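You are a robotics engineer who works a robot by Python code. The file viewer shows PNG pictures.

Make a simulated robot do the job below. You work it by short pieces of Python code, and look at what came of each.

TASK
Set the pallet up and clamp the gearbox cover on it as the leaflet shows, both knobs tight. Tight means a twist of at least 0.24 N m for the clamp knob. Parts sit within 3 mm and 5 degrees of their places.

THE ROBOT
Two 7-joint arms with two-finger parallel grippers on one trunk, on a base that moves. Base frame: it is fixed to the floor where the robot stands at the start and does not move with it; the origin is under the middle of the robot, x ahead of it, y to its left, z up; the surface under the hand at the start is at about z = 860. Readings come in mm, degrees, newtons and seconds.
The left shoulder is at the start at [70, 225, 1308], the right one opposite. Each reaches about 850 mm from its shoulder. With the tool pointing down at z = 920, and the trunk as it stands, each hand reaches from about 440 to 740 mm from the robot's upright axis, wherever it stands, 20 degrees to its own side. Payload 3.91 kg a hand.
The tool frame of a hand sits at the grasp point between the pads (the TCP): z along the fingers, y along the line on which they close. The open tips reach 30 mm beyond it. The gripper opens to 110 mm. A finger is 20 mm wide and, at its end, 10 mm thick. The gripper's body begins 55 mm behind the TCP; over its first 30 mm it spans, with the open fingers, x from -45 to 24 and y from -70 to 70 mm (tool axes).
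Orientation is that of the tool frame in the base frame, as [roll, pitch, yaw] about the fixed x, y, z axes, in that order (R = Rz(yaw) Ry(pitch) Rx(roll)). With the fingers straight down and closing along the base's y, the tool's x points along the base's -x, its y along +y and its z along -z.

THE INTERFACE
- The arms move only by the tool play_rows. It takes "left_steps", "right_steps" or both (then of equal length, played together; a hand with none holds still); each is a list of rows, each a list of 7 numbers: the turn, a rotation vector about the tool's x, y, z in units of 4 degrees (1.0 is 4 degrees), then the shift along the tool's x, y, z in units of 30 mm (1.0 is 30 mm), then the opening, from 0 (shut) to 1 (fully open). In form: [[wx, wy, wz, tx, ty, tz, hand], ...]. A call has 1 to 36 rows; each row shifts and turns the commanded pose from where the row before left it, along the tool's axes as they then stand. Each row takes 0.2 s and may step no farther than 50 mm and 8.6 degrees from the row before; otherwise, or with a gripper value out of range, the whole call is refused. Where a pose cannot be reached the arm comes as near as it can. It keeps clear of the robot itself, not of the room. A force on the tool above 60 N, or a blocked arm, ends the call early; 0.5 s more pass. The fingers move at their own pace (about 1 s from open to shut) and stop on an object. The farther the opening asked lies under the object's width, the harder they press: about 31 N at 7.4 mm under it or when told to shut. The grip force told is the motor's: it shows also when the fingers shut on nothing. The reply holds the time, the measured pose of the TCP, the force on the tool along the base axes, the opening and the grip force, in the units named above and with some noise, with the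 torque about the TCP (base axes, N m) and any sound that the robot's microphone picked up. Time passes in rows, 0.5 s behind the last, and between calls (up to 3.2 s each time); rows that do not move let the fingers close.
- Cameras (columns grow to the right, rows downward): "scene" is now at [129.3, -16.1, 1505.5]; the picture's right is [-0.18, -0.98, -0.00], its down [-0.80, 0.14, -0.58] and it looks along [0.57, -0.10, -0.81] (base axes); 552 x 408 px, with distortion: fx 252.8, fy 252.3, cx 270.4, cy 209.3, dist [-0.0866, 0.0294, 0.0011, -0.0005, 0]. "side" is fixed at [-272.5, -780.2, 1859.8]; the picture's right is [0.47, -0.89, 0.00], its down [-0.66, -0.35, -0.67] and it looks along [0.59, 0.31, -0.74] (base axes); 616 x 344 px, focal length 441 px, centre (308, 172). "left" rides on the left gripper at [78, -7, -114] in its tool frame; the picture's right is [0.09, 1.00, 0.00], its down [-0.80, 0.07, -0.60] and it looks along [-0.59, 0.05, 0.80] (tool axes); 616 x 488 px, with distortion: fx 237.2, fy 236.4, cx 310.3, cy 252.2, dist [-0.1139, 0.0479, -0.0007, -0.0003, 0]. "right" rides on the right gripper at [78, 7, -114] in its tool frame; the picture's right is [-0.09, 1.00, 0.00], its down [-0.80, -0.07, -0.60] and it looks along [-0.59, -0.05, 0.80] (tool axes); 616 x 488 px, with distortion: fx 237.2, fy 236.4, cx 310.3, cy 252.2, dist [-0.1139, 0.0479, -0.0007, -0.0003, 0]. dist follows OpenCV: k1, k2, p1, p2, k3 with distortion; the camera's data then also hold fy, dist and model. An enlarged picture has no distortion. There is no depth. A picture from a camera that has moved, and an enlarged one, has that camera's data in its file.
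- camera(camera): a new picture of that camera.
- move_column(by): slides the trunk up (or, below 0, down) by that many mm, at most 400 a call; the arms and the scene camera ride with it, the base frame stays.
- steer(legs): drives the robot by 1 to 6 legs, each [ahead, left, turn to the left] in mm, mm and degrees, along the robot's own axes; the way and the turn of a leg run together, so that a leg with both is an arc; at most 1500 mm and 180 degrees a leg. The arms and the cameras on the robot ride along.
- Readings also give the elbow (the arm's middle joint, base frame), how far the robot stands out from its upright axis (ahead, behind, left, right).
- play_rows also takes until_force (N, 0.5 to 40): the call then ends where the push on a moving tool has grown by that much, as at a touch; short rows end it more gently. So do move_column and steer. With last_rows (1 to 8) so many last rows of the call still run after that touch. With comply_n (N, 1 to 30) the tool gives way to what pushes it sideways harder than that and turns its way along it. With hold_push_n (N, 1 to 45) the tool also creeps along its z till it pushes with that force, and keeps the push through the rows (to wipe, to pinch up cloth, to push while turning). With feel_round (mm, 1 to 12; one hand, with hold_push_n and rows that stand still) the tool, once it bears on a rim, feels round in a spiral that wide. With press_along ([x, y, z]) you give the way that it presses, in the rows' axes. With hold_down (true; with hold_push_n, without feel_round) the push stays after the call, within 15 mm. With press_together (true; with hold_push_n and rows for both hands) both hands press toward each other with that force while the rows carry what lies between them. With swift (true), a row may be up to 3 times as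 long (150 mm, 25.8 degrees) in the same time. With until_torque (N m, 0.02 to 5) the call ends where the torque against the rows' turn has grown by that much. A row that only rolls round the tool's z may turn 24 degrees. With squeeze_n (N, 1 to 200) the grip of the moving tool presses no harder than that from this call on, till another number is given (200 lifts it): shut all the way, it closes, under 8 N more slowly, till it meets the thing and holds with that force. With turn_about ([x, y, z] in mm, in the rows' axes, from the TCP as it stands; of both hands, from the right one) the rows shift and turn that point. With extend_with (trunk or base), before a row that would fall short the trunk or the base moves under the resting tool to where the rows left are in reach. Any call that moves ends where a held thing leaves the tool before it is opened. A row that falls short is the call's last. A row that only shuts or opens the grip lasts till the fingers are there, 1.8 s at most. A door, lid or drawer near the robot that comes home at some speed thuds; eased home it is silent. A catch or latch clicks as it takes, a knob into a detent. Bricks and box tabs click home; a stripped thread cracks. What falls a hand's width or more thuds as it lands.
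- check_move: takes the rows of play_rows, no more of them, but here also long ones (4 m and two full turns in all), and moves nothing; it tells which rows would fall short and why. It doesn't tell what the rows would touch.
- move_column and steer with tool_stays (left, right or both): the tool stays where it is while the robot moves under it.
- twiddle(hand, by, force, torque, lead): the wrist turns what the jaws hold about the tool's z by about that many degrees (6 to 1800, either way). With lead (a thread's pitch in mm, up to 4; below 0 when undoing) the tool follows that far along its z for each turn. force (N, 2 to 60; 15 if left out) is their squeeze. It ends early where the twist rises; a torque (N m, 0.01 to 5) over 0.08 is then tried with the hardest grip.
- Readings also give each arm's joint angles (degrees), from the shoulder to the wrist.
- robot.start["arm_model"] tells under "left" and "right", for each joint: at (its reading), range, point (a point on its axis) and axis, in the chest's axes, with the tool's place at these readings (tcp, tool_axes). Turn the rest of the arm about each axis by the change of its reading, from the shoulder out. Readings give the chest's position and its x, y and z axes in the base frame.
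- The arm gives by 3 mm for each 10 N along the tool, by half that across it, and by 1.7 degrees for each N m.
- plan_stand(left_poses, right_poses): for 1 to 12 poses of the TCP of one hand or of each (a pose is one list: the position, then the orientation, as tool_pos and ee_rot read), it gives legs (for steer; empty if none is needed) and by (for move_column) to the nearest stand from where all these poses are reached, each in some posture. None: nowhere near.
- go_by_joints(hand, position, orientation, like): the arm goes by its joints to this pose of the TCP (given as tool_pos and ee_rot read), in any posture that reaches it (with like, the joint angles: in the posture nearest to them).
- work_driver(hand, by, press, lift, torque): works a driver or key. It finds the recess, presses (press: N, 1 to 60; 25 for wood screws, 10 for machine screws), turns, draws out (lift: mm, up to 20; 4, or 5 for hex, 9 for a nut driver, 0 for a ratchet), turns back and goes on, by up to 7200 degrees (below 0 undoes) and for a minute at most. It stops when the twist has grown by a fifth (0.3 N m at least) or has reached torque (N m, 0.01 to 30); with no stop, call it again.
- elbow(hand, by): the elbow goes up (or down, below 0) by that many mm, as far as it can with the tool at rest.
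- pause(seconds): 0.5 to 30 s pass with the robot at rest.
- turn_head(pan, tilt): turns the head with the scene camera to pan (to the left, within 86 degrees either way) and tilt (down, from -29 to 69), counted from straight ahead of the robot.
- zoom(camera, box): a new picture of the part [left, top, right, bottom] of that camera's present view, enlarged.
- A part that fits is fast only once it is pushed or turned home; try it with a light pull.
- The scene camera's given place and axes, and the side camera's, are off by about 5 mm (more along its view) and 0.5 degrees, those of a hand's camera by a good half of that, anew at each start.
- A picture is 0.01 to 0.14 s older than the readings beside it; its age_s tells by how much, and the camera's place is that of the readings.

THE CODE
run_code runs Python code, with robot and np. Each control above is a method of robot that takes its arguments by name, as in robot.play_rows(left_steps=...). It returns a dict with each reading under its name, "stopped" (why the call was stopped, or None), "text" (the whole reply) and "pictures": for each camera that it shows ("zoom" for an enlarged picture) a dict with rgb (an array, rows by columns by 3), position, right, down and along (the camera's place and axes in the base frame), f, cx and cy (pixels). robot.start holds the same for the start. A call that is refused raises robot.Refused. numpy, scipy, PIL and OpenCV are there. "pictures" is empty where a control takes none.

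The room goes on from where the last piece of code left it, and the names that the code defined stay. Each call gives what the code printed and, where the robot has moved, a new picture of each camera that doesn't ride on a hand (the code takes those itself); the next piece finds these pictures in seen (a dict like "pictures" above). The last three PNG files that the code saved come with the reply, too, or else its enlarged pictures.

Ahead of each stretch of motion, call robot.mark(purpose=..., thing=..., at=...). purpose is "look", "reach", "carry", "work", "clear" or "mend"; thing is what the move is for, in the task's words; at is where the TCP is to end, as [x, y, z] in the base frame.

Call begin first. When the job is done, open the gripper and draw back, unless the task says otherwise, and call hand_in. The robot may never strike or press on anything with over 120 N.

Request:
begin()

```text
The code runs in /workdir/runs/start0.
time_s: 0.0
left_tool_pos: [374.0, -45.3, 1113.8]
left_ee_rot: [179.9, -0.1, -179.9]
left_ft_force: [0.2, -0.3, -0.3]
left_ft_torque: [0.02, 0.01, -0.02]
left_width: 110.2
left_finger_force: 0.0
left_joint angles: [111.9, 7.4, -97.6, 105.6, -79.4, 19.5, -171.4]
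left_elbow: [350.2, 244.7, 1413.4]
right_tool_pos: [434.7, -415.7, 1192.4]
right_ee_rot: [179.9, -0.1, -180.0]
right_ft_force: [0.0, 0.2, -0.7]
right_ft_torque: [0.0, 0.01, 0.01]
right_width: 110.0
right_finger_force: 0.1
right_joint angles: [-15.5, 127.8, 16.3, 102.7, -77.8, 34.4, 117.3]
right_elbow: [137.5, -459.7, 1482.7]
trunk travel left (down, up): [-803.0, 137.0]
robot x, y, heading: [-0.7, 2.3, -0.2]
stands out: [484.0, 265.0, 301.0, 539.0]
chest position: [4.8, -2.6, 1307.0]
chest axes: [[1.0, 0.0, -0.0037], [0.0, 1.0, 0.0019], [0.0037, -0.0019, 1.0]]
head pan, tilt: [-10.2, 54.3]
at 0 s; pictures: scene, side
```

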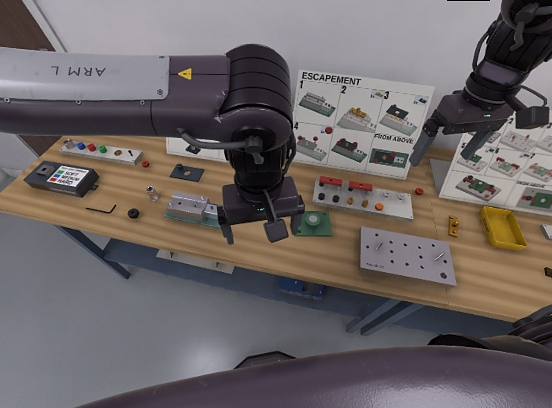

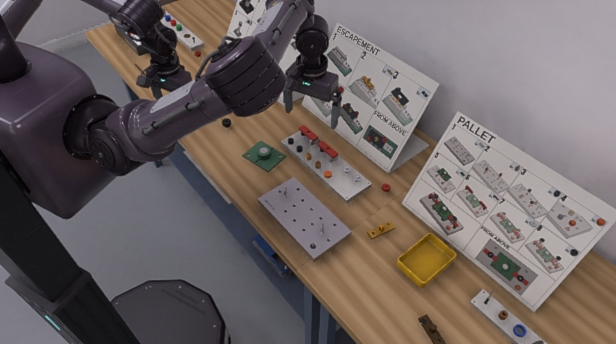

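```python
from PIL import Image
import cv2
def save(p,name,scale=1):
    im=Image.fromarray(p['rgb'])
    if scale!=1: im=im.resize((int(im.width*scale),int(im.height*scale)),Image.LANCZOS)
    im.save(name)
print(robot.start.keys())
r=robot.zoom(camera='side',box=[400,105,616,320]); z=r['pictures']['zoom']; print(z['rgb'].shape, {k:v for k,v in z.items() if k!='rgb'}); save(z,'a.png',2)
r=robot.zoom(camera='side',box=[235,110,405,270]); z=r['pictures']['zoom']; save(z,'b.png',2)
r=robot.zoom(camera='scene',box=[285,160,475,300]); z=r['pictures']['zoom']; save(z,'c.png',2)
```

```text
dict_keys(['stopped', 'text', 'time_s', 'left_tool_pos', 'left_ee_rot', 'left_ft_force', 'left_ft_torque', 'left_width', 'left_finger_force', 'left_joint angles', 'left_elbow', 'right_tool_pos', 'right_ee_rot', 'right_ft_force', 'right_ft_torque', 'right_width', 'right_finger_force', 'right_joint angles', 'right_elbow', 'trunk travel left (down, up)', 'robot x, y, heading', 'stands out', 'chest position', 'chest axes', 'head pan, tilt', 'pictures', 'arm_model'])
(344, 616, 3) {'position': array([-272.5, -780.2, 1859.8]), 'right': array([ 0.4651, -0.8852,  0.    ]), 'down': array([-0.6572, -0.3453, -0.67  ]), 'along': array([ 0.5931,  0.3116, -0.7424]), 'f': 705.9, 'cx': 123.2, 'cy': 107.2, 'age_s': 0.114}
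at 0 s; pictures: a.png, b.png, c.png
```

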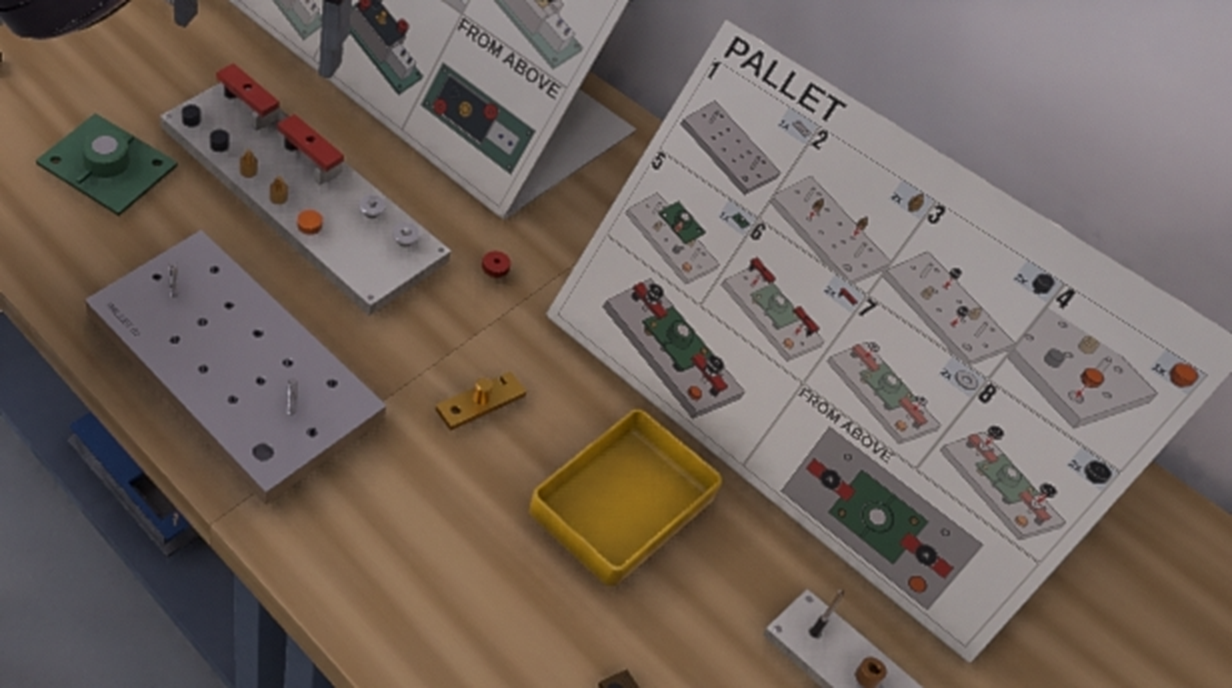

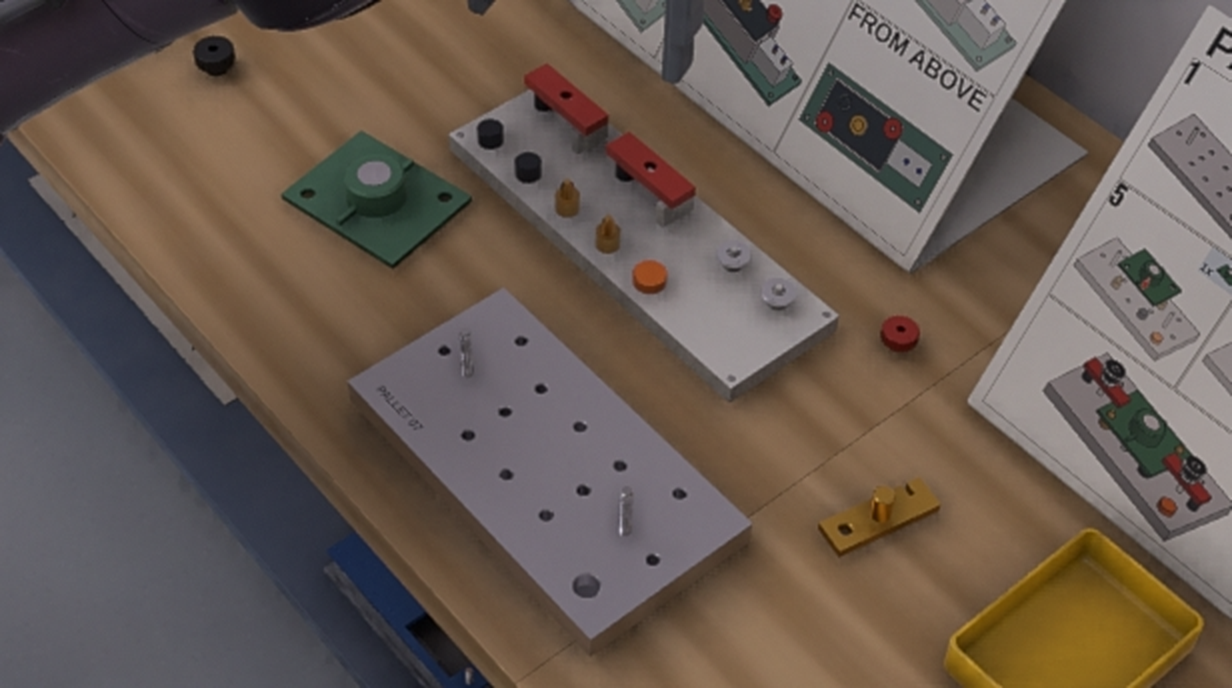

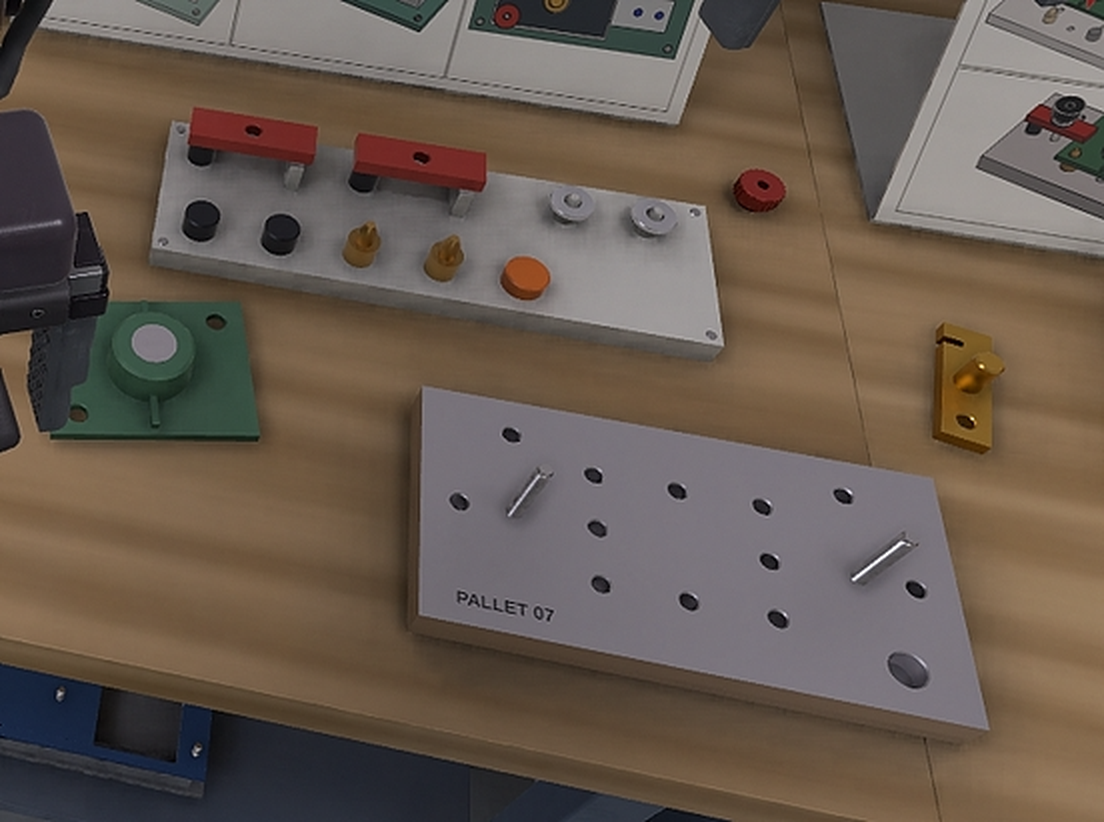

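```python
def zs(cam,box,name,scale=2):
    r=robot.zoom(camera=cam,box=box); z=r['pictures']['zoom']; save(z,name,scale); return z
zs('side',[430,125,530,185],'a.png')
zs('side',[500,170,610,240],'b.png')
zs('side',[455,230,555,300],'c.png')
```

```text
at 0 s; pictures: a.png, b.png, c.png
```

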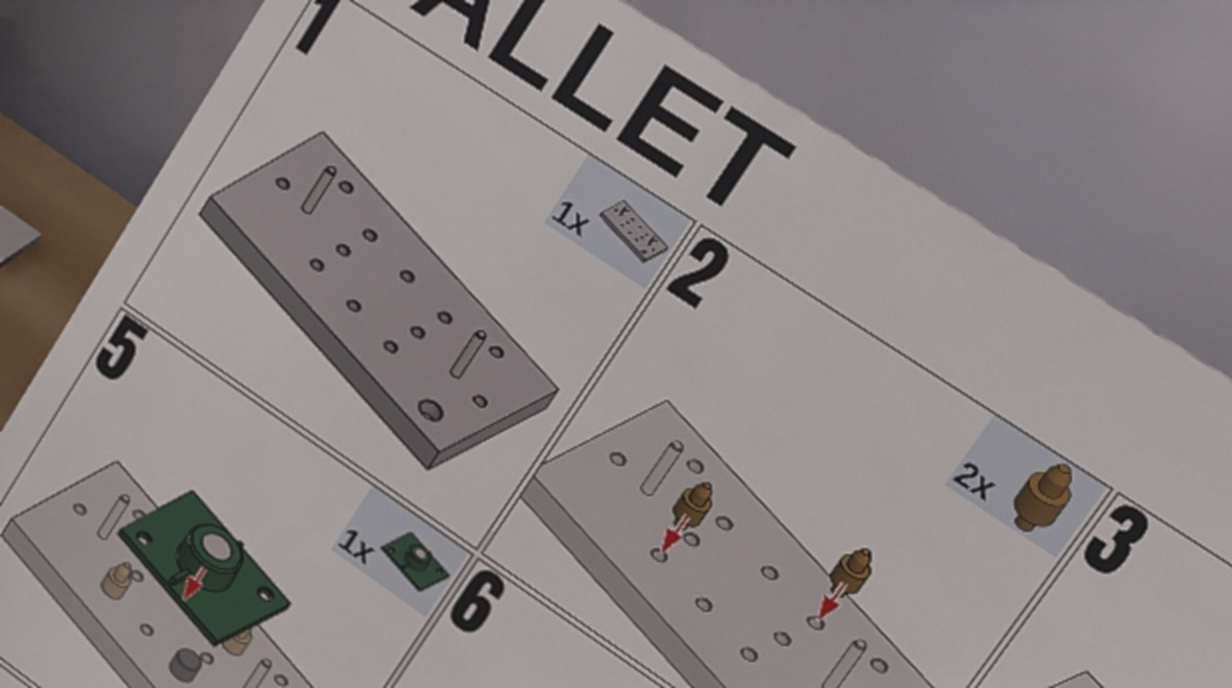

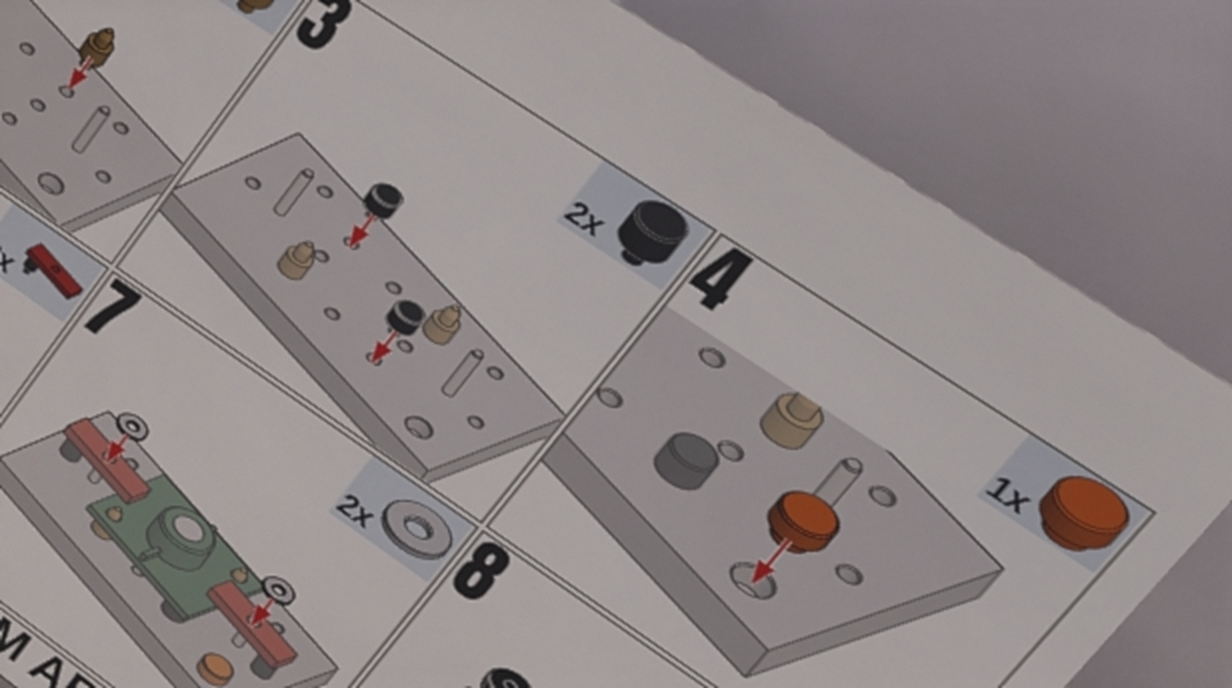

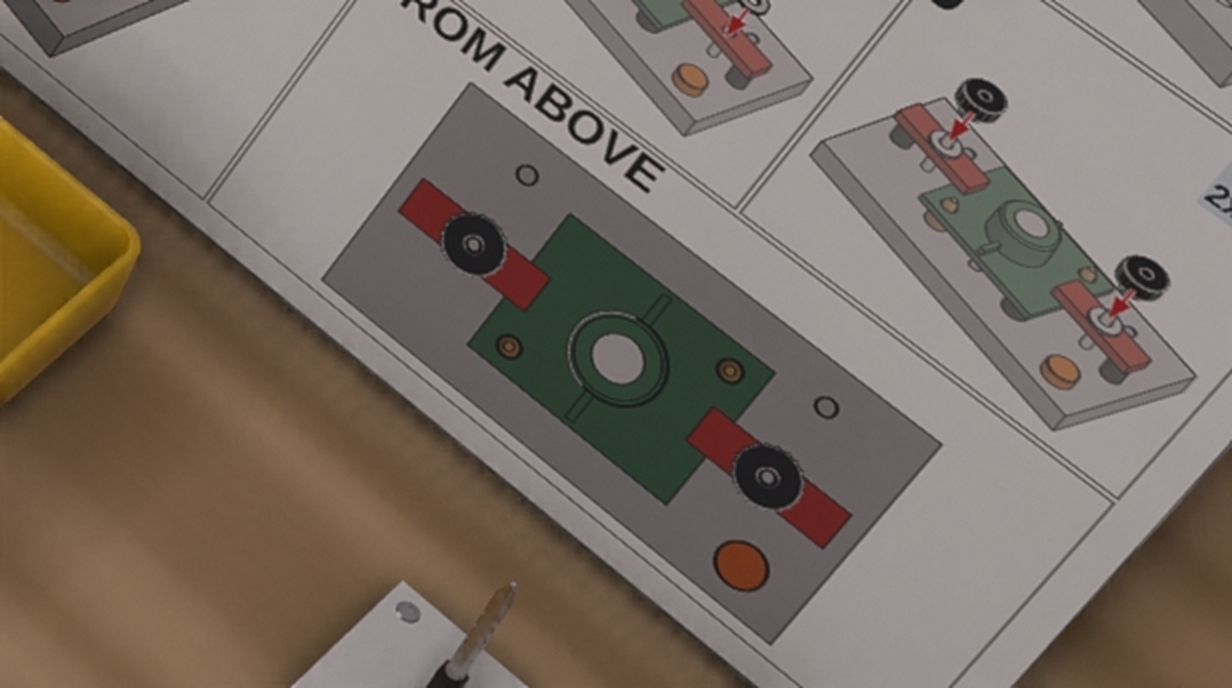

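```python
zs('side',[415,160,505,240],'a.png')
zs('side',[520,220,600,280],'b.png')
zs('scene',[20,120,290,280],'c.png')
```

```text
at 0 s; pictures: a.png, b.png, c.png
```

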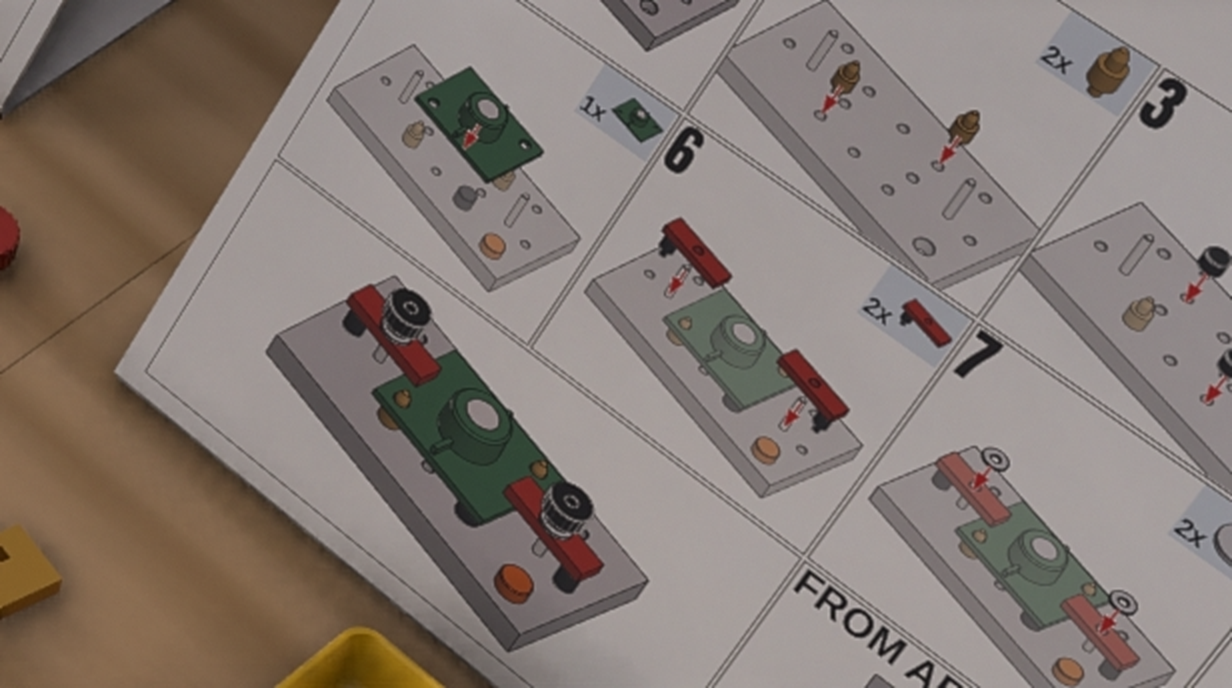

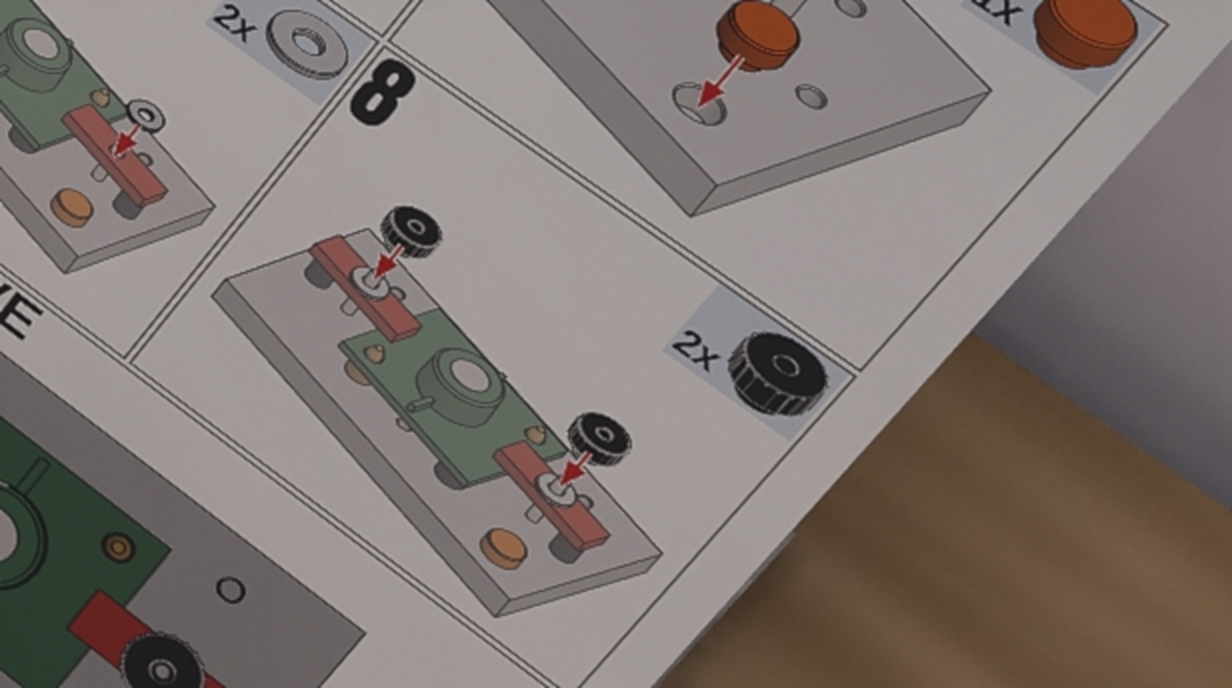

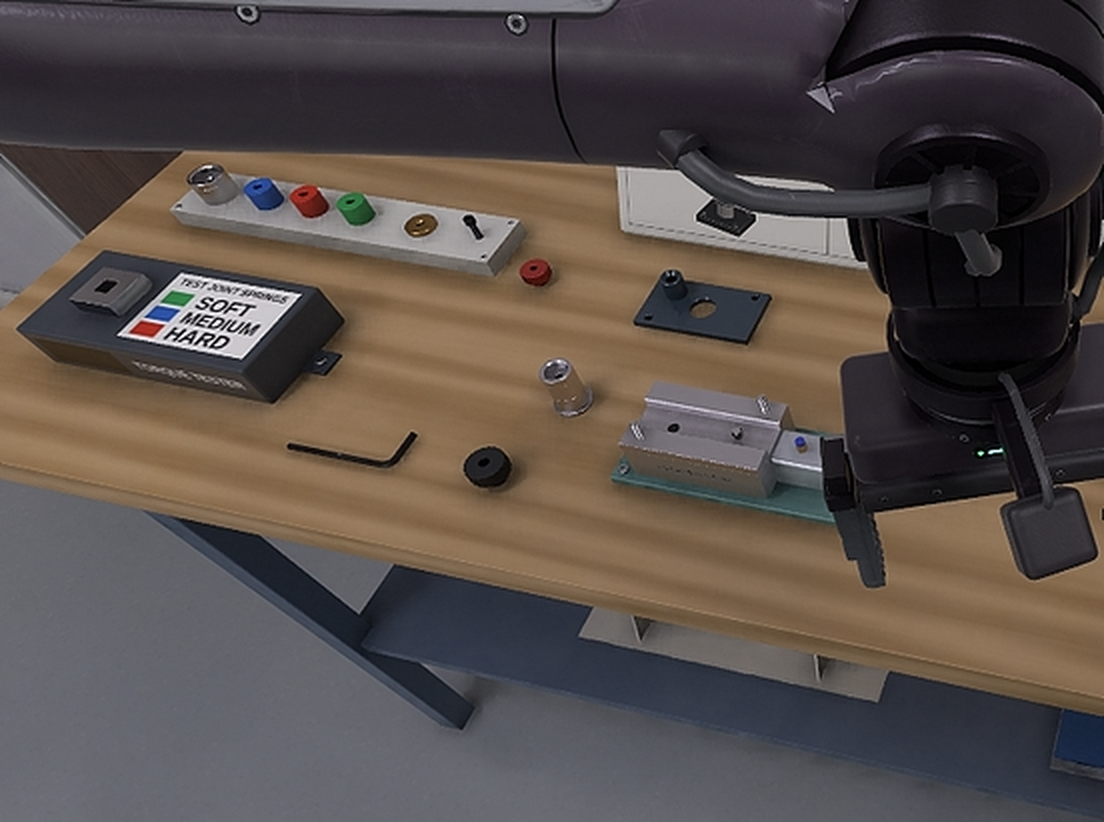

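```python
L0=robot.camera(camera='left')['pictures']['left']; save(L0,'a.png',2)
R0=robot.camera(camera='right')['pictures']['right']; save(R0,'b.png',2)
S0=robot.camera(camera='scene')['pictures']['scene']; save(S0,'c.png',2)
for p in (L0,R0,S0): print({k:v for k,v in p.items() if k!='rgb'})
print(robot.start['arm_model'])
```

```text
{'position': array([ 296.1,  -52. , 1226.6]), 'right': array([-0.0884,  0.9961,  0.002 ]), 'down': array([0.8016, 0.0699, 0.5937]), 'along': array([ 0.5913,  0.0541, -0.8047]), 'f': 237.2, 'cx': 310.3, 'cy': 252.2, 'fy': 236.4, 'dist': array([-0.1139,  0.0479, -0.0007, -0.0003,  0.    ]), 'model': 'radial', 'age_s': 0.036}
{'position': array([ 355.7, -408.9, 1304.2]), 'right': array([0.0878, 0.9961, 0.0012]), 'down': array([ 0.8011, -0.0714,  0.5943]), 'along': array([ 0.5921, -0.0512, -0.8042]), 'f': 237.2, 'cx': 310.3, 'cy': 252.2, 'fy': 236.4, 'dist': array([-0.1139,  0.0479, -0.0007, -0.0003,  0.    ]), 'model': 'radial', 'age_s': 0.041}
{'position': array([ 129.3,  -16.1, 1505.5]), 'right': array([-0.177 , -0.9842, -0.0012]), 'down': array([-0.8017,  0.1449, -0.5799]), 'along': array([ 0.5709, -0.1016, -0.8147]), 'f': 252.8, 'cx': 270.4, 'cy': 209.3, 'fy': 252.3, 'dist': array([-0.0866,  0.0294,  0.0011, -0.0005,  0.    ]), 'model': 'radial', 'age_s': 0.028}
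{'left': {'at': [111.89, 7.39, -97.63, 105.58, -79.43, 19.46, -171.43], 'range': [[-66.0, 170.0], [-23.0, 147.0], [-147.0, 147.0], [2.0, 144.0], [-84.0, 84.0], [-115.0, 115.0], [-172.0, 172.0]], 'point': [[65.2, 157.5, 0.1], [65.2, 227.5, 0.0], [147.9, 239.1, 33.6], [344.2, 246.6, 110.4], [338.6, -35.9, 68.5], [363.7, -39.9, -2.0], [364.1, -40.0, -57.0]], 'axis': [[0.0, -1.0, 0.0019], [-0.3762, 0.0018, 0.9265], [-0.9188, -0.1293, -0.3729], [0.3571, 0.1299, -0.925], [-0.9302, 0.1395, -0.3395], [0.149, 0.9888, -0.0019], [-0.0065, 0.0029, 1.0]], 'slides': [False, False, False, False, False, False, False], 'tcp': [365.0, -40.4, -192.0], 'tool_axes': [[-1.0, 0.0001, -0.0065], [0.0001, 1.0, -0.0029], [0.0065, -0.0029, -1.0]]}, 'right': {'at': [-15.48, 127.84, 16.27, 102.73, -77.78, 34.44, 117.29], 'range': [[-66.0, 170.0], [-23.0, 147.0], [-147.0, 147.0], [2.0, 144.0], [-84.0, 84.0], [-115.0, 115.0], [-172.0, 172.0]], 'point': [[65.2, -152.5, 0.7], [65.2, -222.5, 0.9], [79.7, -293.5, 54.3], [133.3, -455.7, 178.1], [404.3, -373.0, 141.1], [424.2, -410.9, 79.5], [424.5, -411.0, 24.5]], 'axis': [[0.0, -1.0, 0.0019], [-0.9647, 0.0005, 0.2634], [0.1616, -0.7886, 0.5933], [-0.0705, 0.5904, 0.804], [0.3746, -0.7313, 0.5699], [0.8886, 0.4586, 0.0044], [0.0064, -0.0028, -1.0]], 'slides': [False, False, False, False, False, False, False], 'tcp': [425.4, -411.4, -110.5], 'tool_axes': [[-1.0, -0.0001, -0.0064], [-0.0001, 1.0, -0.0028], [0.0064, -0.0028, -1.0]]}}
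at 0 s; pictures: a.png, b.png, c.png
```

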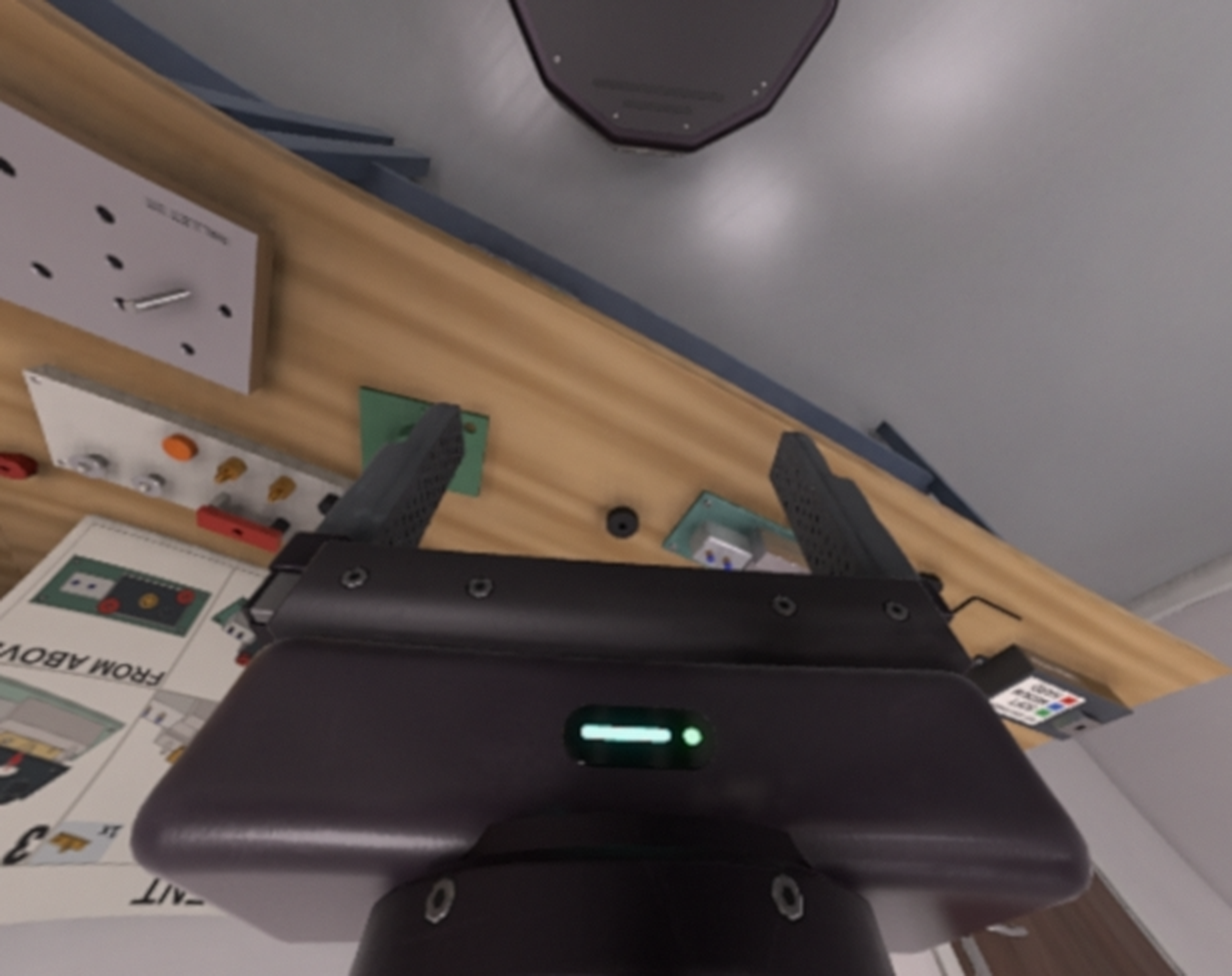

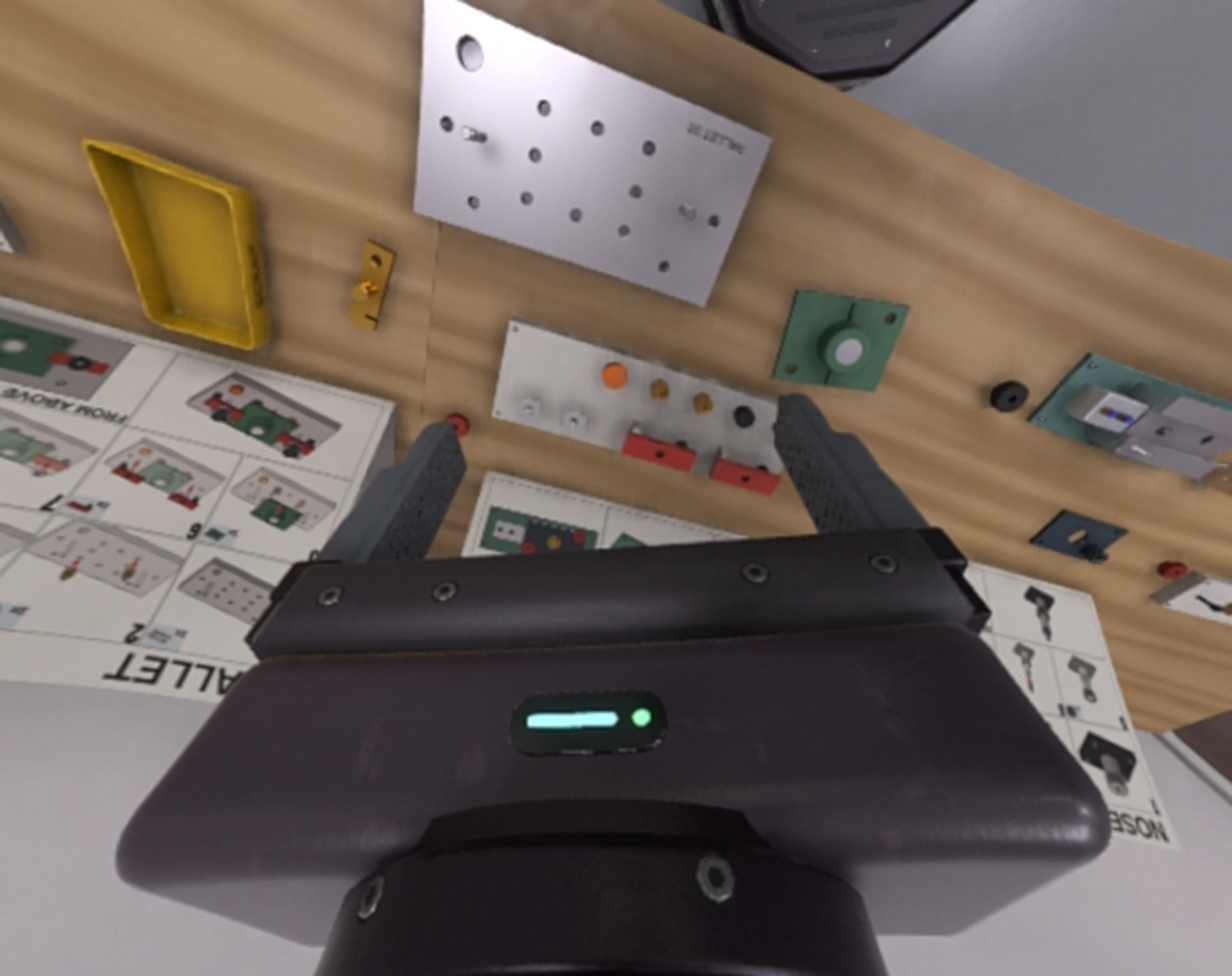

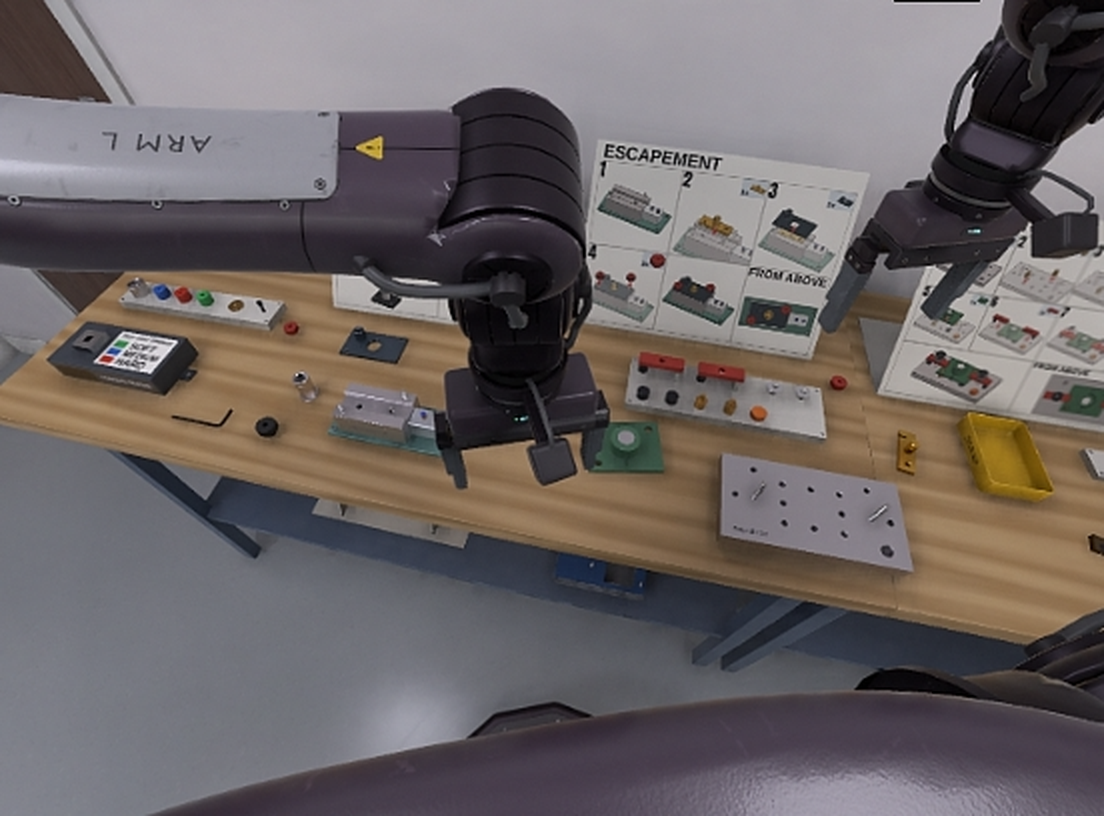

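```python
def ray(p,u,v):
    x=(u-p['cx'])/p['f']; y=(v-p['cy'])/p.get('fy',p['f'])
    if 'dist' in p and p['dist'] is not None:
        K=np.array([[p['f'],0,p['cx']],[0,p.get('fy',p['f']),p['cy']],[0,0,1.]])
        q=cv2.undistortPointsIter(np.array([[[u,v]]],float),K,np.array(p['dist'],float),None,None,(3,50,1e-9))[0,0]; x,y=q
    d=x*np.array(p['right'])+y*np.array(p['down'])+np.array(p['along'])
    return np.array(p['position'],float),d/np.linalg.norm(d)
def onz(p,u,v,z):
    o,d=ray(p,u,v); return o+d*(z-o[2])/d[2]
def proj(p,X):
    X=np.array(X,float)-p['position']
    x=X@p['right']/(X@p['along']); y=X@p['down']/(X@p['along'])
    if 'dist' in p and p['dist'] is not None:
        k1,k2,p1,p2,k3=p['dist']; r2=x*x+y*y; s=1+k1*r2+k2*r2*r2
        x,y=x*s+2*p1*x*y+p2*(r2+2*x*x), y*s+p1*(r2+2*y*y)+2*p2*x*y
    return np.stack([p['cx']+p['f']*x,p['cy']+p.get('fy',p['f'])*y],-1)
def tri(obs):
    A=np.zeros((3,3));b=np.zeros(3);rs=[ray(*o) for o in obs]
    for o,d in rs:
        M=np.eye(3)-np.outer(d,d);A+=M;b+=M@o
    X=np.linalg.solve(A,b)
    return X,[round(float(np.linalg.norm(np.cross(X-o,d))),1) for o,d in rs]
np.set_printoptions(precision=2,suppress=True,linewidth=150)
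Rp=zs('right',[200,0,400,160],'a.png')
Rt=zs('right',[235,140,405,260],'b.png')
Sp=zs('scene',[350,215,465,295],'c.png')
for p in (Rp,Rt,Sp): print(p['rgb'].shape,{k:v for k,v in p.items() if k!='rgb'})
print(onz(S0,133,213,875), onz(L0,311,260,875), onz(R0,504,198,875))
```

```text
(488, 616, 3) {'position': array([ 355.7, -408.9, 1304.2]), 'right': array([0.09, 1.  , 0.  ]), 'down': array([ 0.8 , -0.07,  0.59]), 'along': array([ 0.59, -0.05, -0.8 ]), 'f': 655.5, 'cx': 337.7, 'cy': 747.4, 'age_s': 0.041}
(488, 616, 3) {'position': array([ 355.7, -408.9, 1304.2]), 'right': array([0.09, 1.  , 0.  ]), 'down': array([ 0.8 , -0.07,  0.59]), 'along': array([ 0.59, -0.05, -0.8 ]), 'f': 828.5, 'cx': 271.6, 'cy': 434.1, 'age_s': 0.041}
(411, 552, 3) {'position': array([ 129.3,  -16.1, 1505.5]), 'right': array([-0.18, -0.98, -0.  ]), 'down': array([-0.8 ,  0.14, -0.58]), 'along': array([ 0.57, -0.1 , -0.81]), 'f': 1120.1, 'cx': -355.9, 'cy': -7.1, 'age_s': 0.028}
[633.39 327.4  875.  ] [572.64 -25.42 875.  ] [570.01 -31.76 875.  ]
at 0 s; pictures: a.png, b.png, c.png
```

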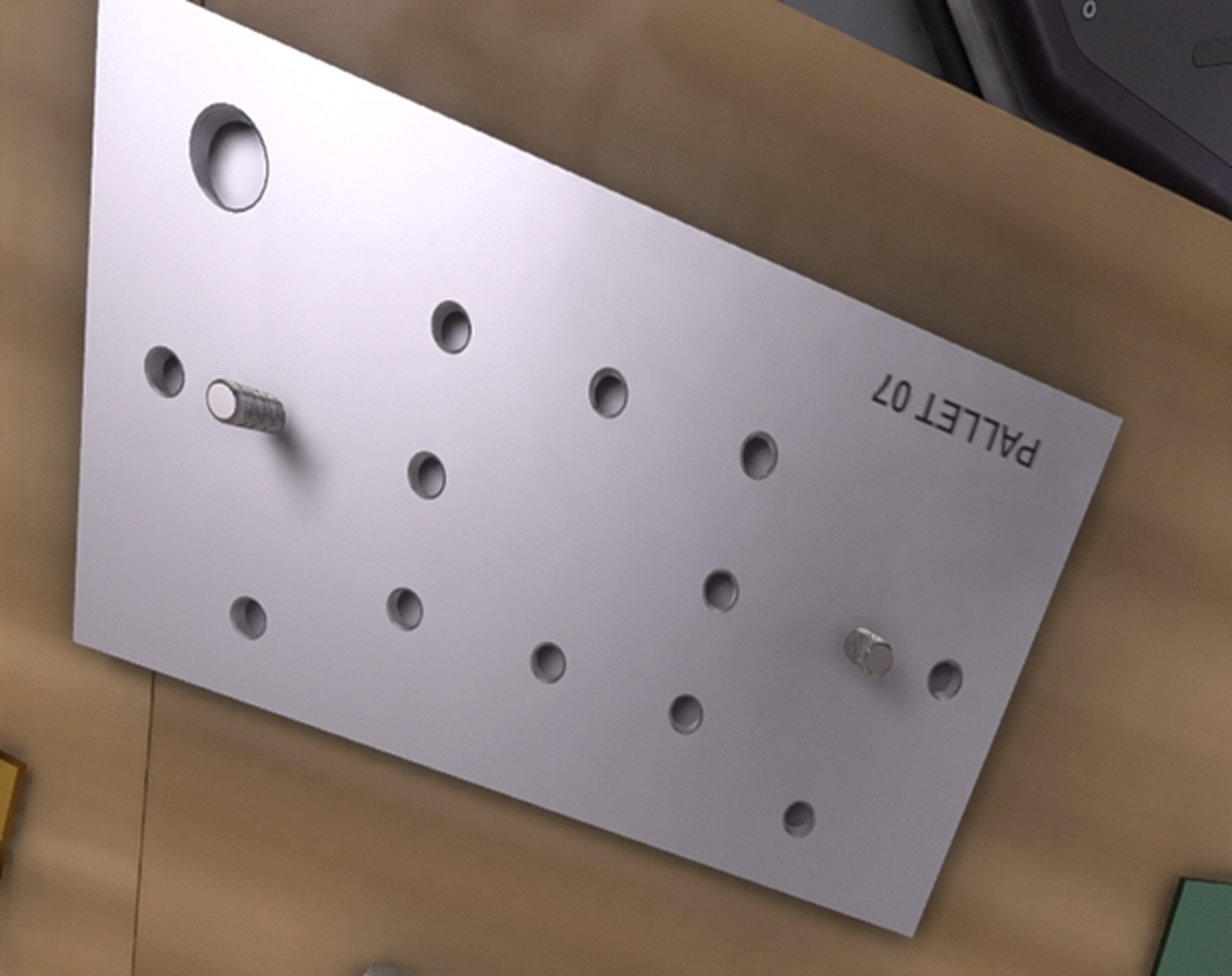

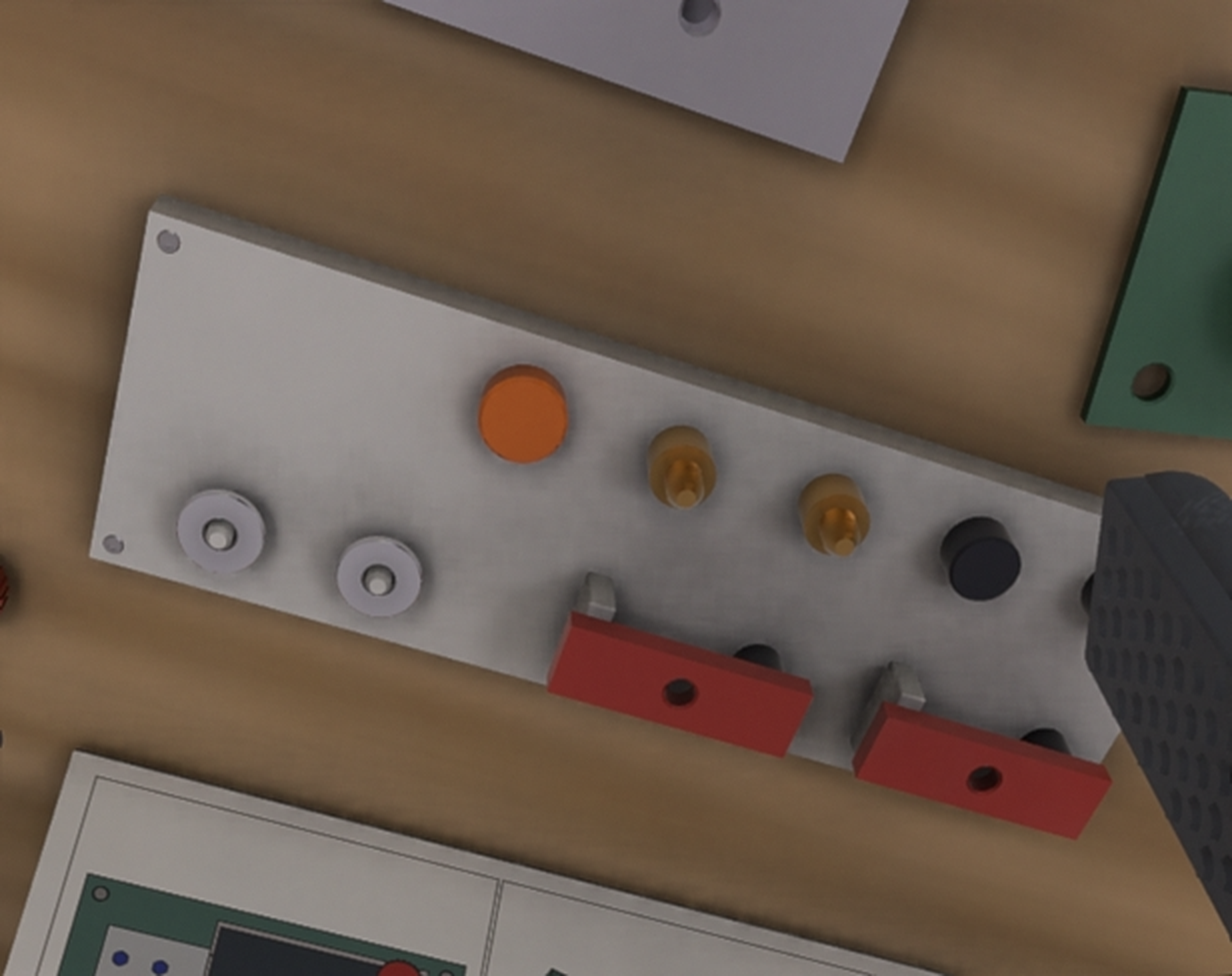

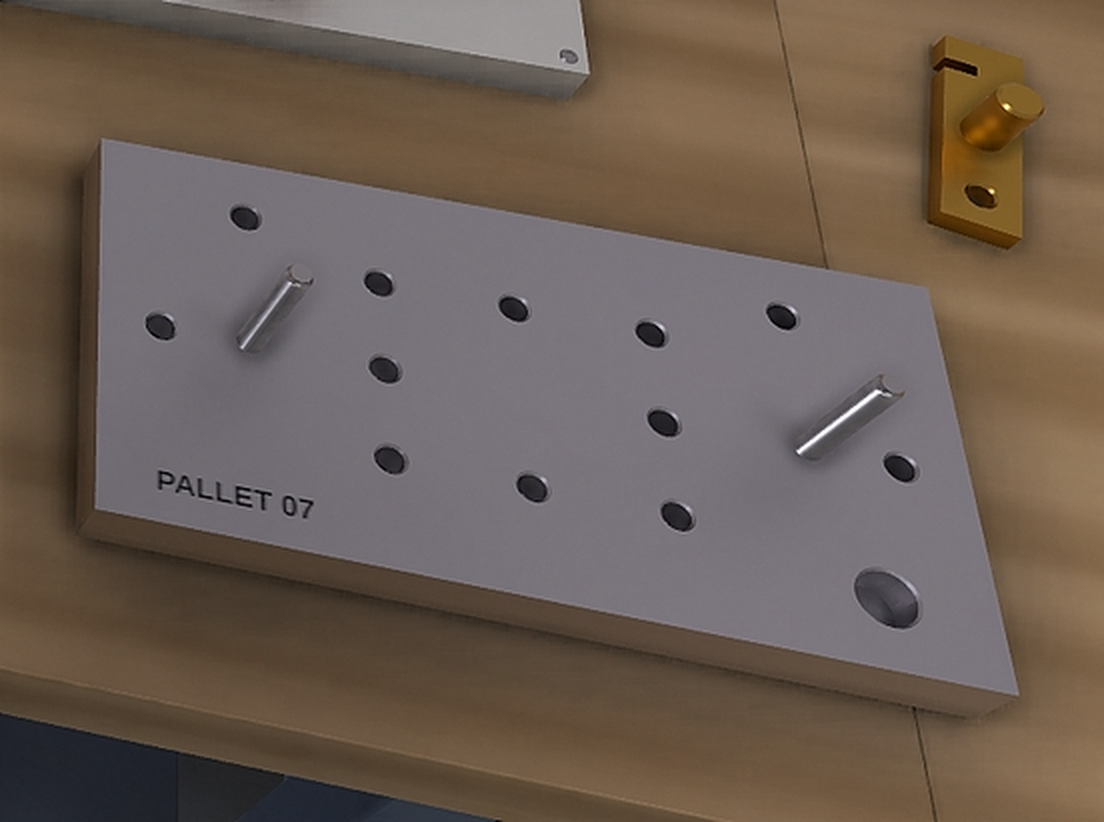

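```python
sp=dict(A=(245,217),B=(160,326),C=(379,282),D=(385,369),E=(391,460),F=(514,308),G=(533,487),H=(651,333),I=(664,422),J=(678,516),K=(782,316),L=(901,467),M=(887,597),c1=(103,139),c2=(929,288),c3=(1019,694),c4=(96,508),s1=(299,275),s2=(890,386))
rp=dict(A=(799,819),B=(945,679),C=(686,714),D=(720,590),E=(758,455),F=(548,662),G=(608,392),H=(405,609),I=(427,475),J=(451,326),K=(248,617),L=(164,371),M=(229,157),c1=(912,937),c2=(74,641),c4=(1122,419),s1=(878,658),s2=(221,401))
PT={}
for k in rp:
    X,e=tri([(Sp,sp[k][0]/2,sp[k][1]/2),(Rp,rp[k][0]/2,rp[k][1]/2)]); PT[k]=X; print(k,X,e)
Dp=zs('side',[250,170,360,265],'a.png')
Dt=zs('side',[275,120,380,205],'b.png')
St=zs('scene',[305,165,425,230],'c.png')
```

```text
A [ 426.29 -379.    878.42] [1.4, 1.4]
B [ 395.11 -337.45  877.18] [1.3, 1.3]
C [ 396.72 -409.86  879.16] [1.6, 1.6]
D [ 368.96 -398.52  878.23] [1.8, 1.8]
E [ 341.34 -387.06  877.36] [2.0, 2.0]
F [ 380.91 -446.72  879.26] [1.9, 1.9]
G [ 325.68 -423.84  878.13] [2.1, 2.1]
H [ 365.37 -483.38  879.81] [2.2, 2.2]
I [ 337.72 -472.05  879.08] [2.3, 2.3]
J [ 309.85 -460.72  878.4 ] [2.5, 2.5]
K [ 363.39 -525.9   880.12] [2.2, 2.2]
L [ 311.89 -532.98  879.31] [2.6, 2.6]
M [ 276.56 -506.32  878.49] [2.6, 2.6]
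c1 [ 461.89 -345.48  878.8 ] [1.4, 1.4]
c2 [ 364.   -574.45  881.57] [2.9, 2.9]
c4 [ 342.56 -295.    877.02] [1.6, 1.6]
s1 [ 385.   -361.53  921.2 ] [1.4, 1.4]
s2 [ 322.34 -509.48  921.61] [2.4, 2.4]
at 0 s; pictures: a.png, b.png, c.png
```

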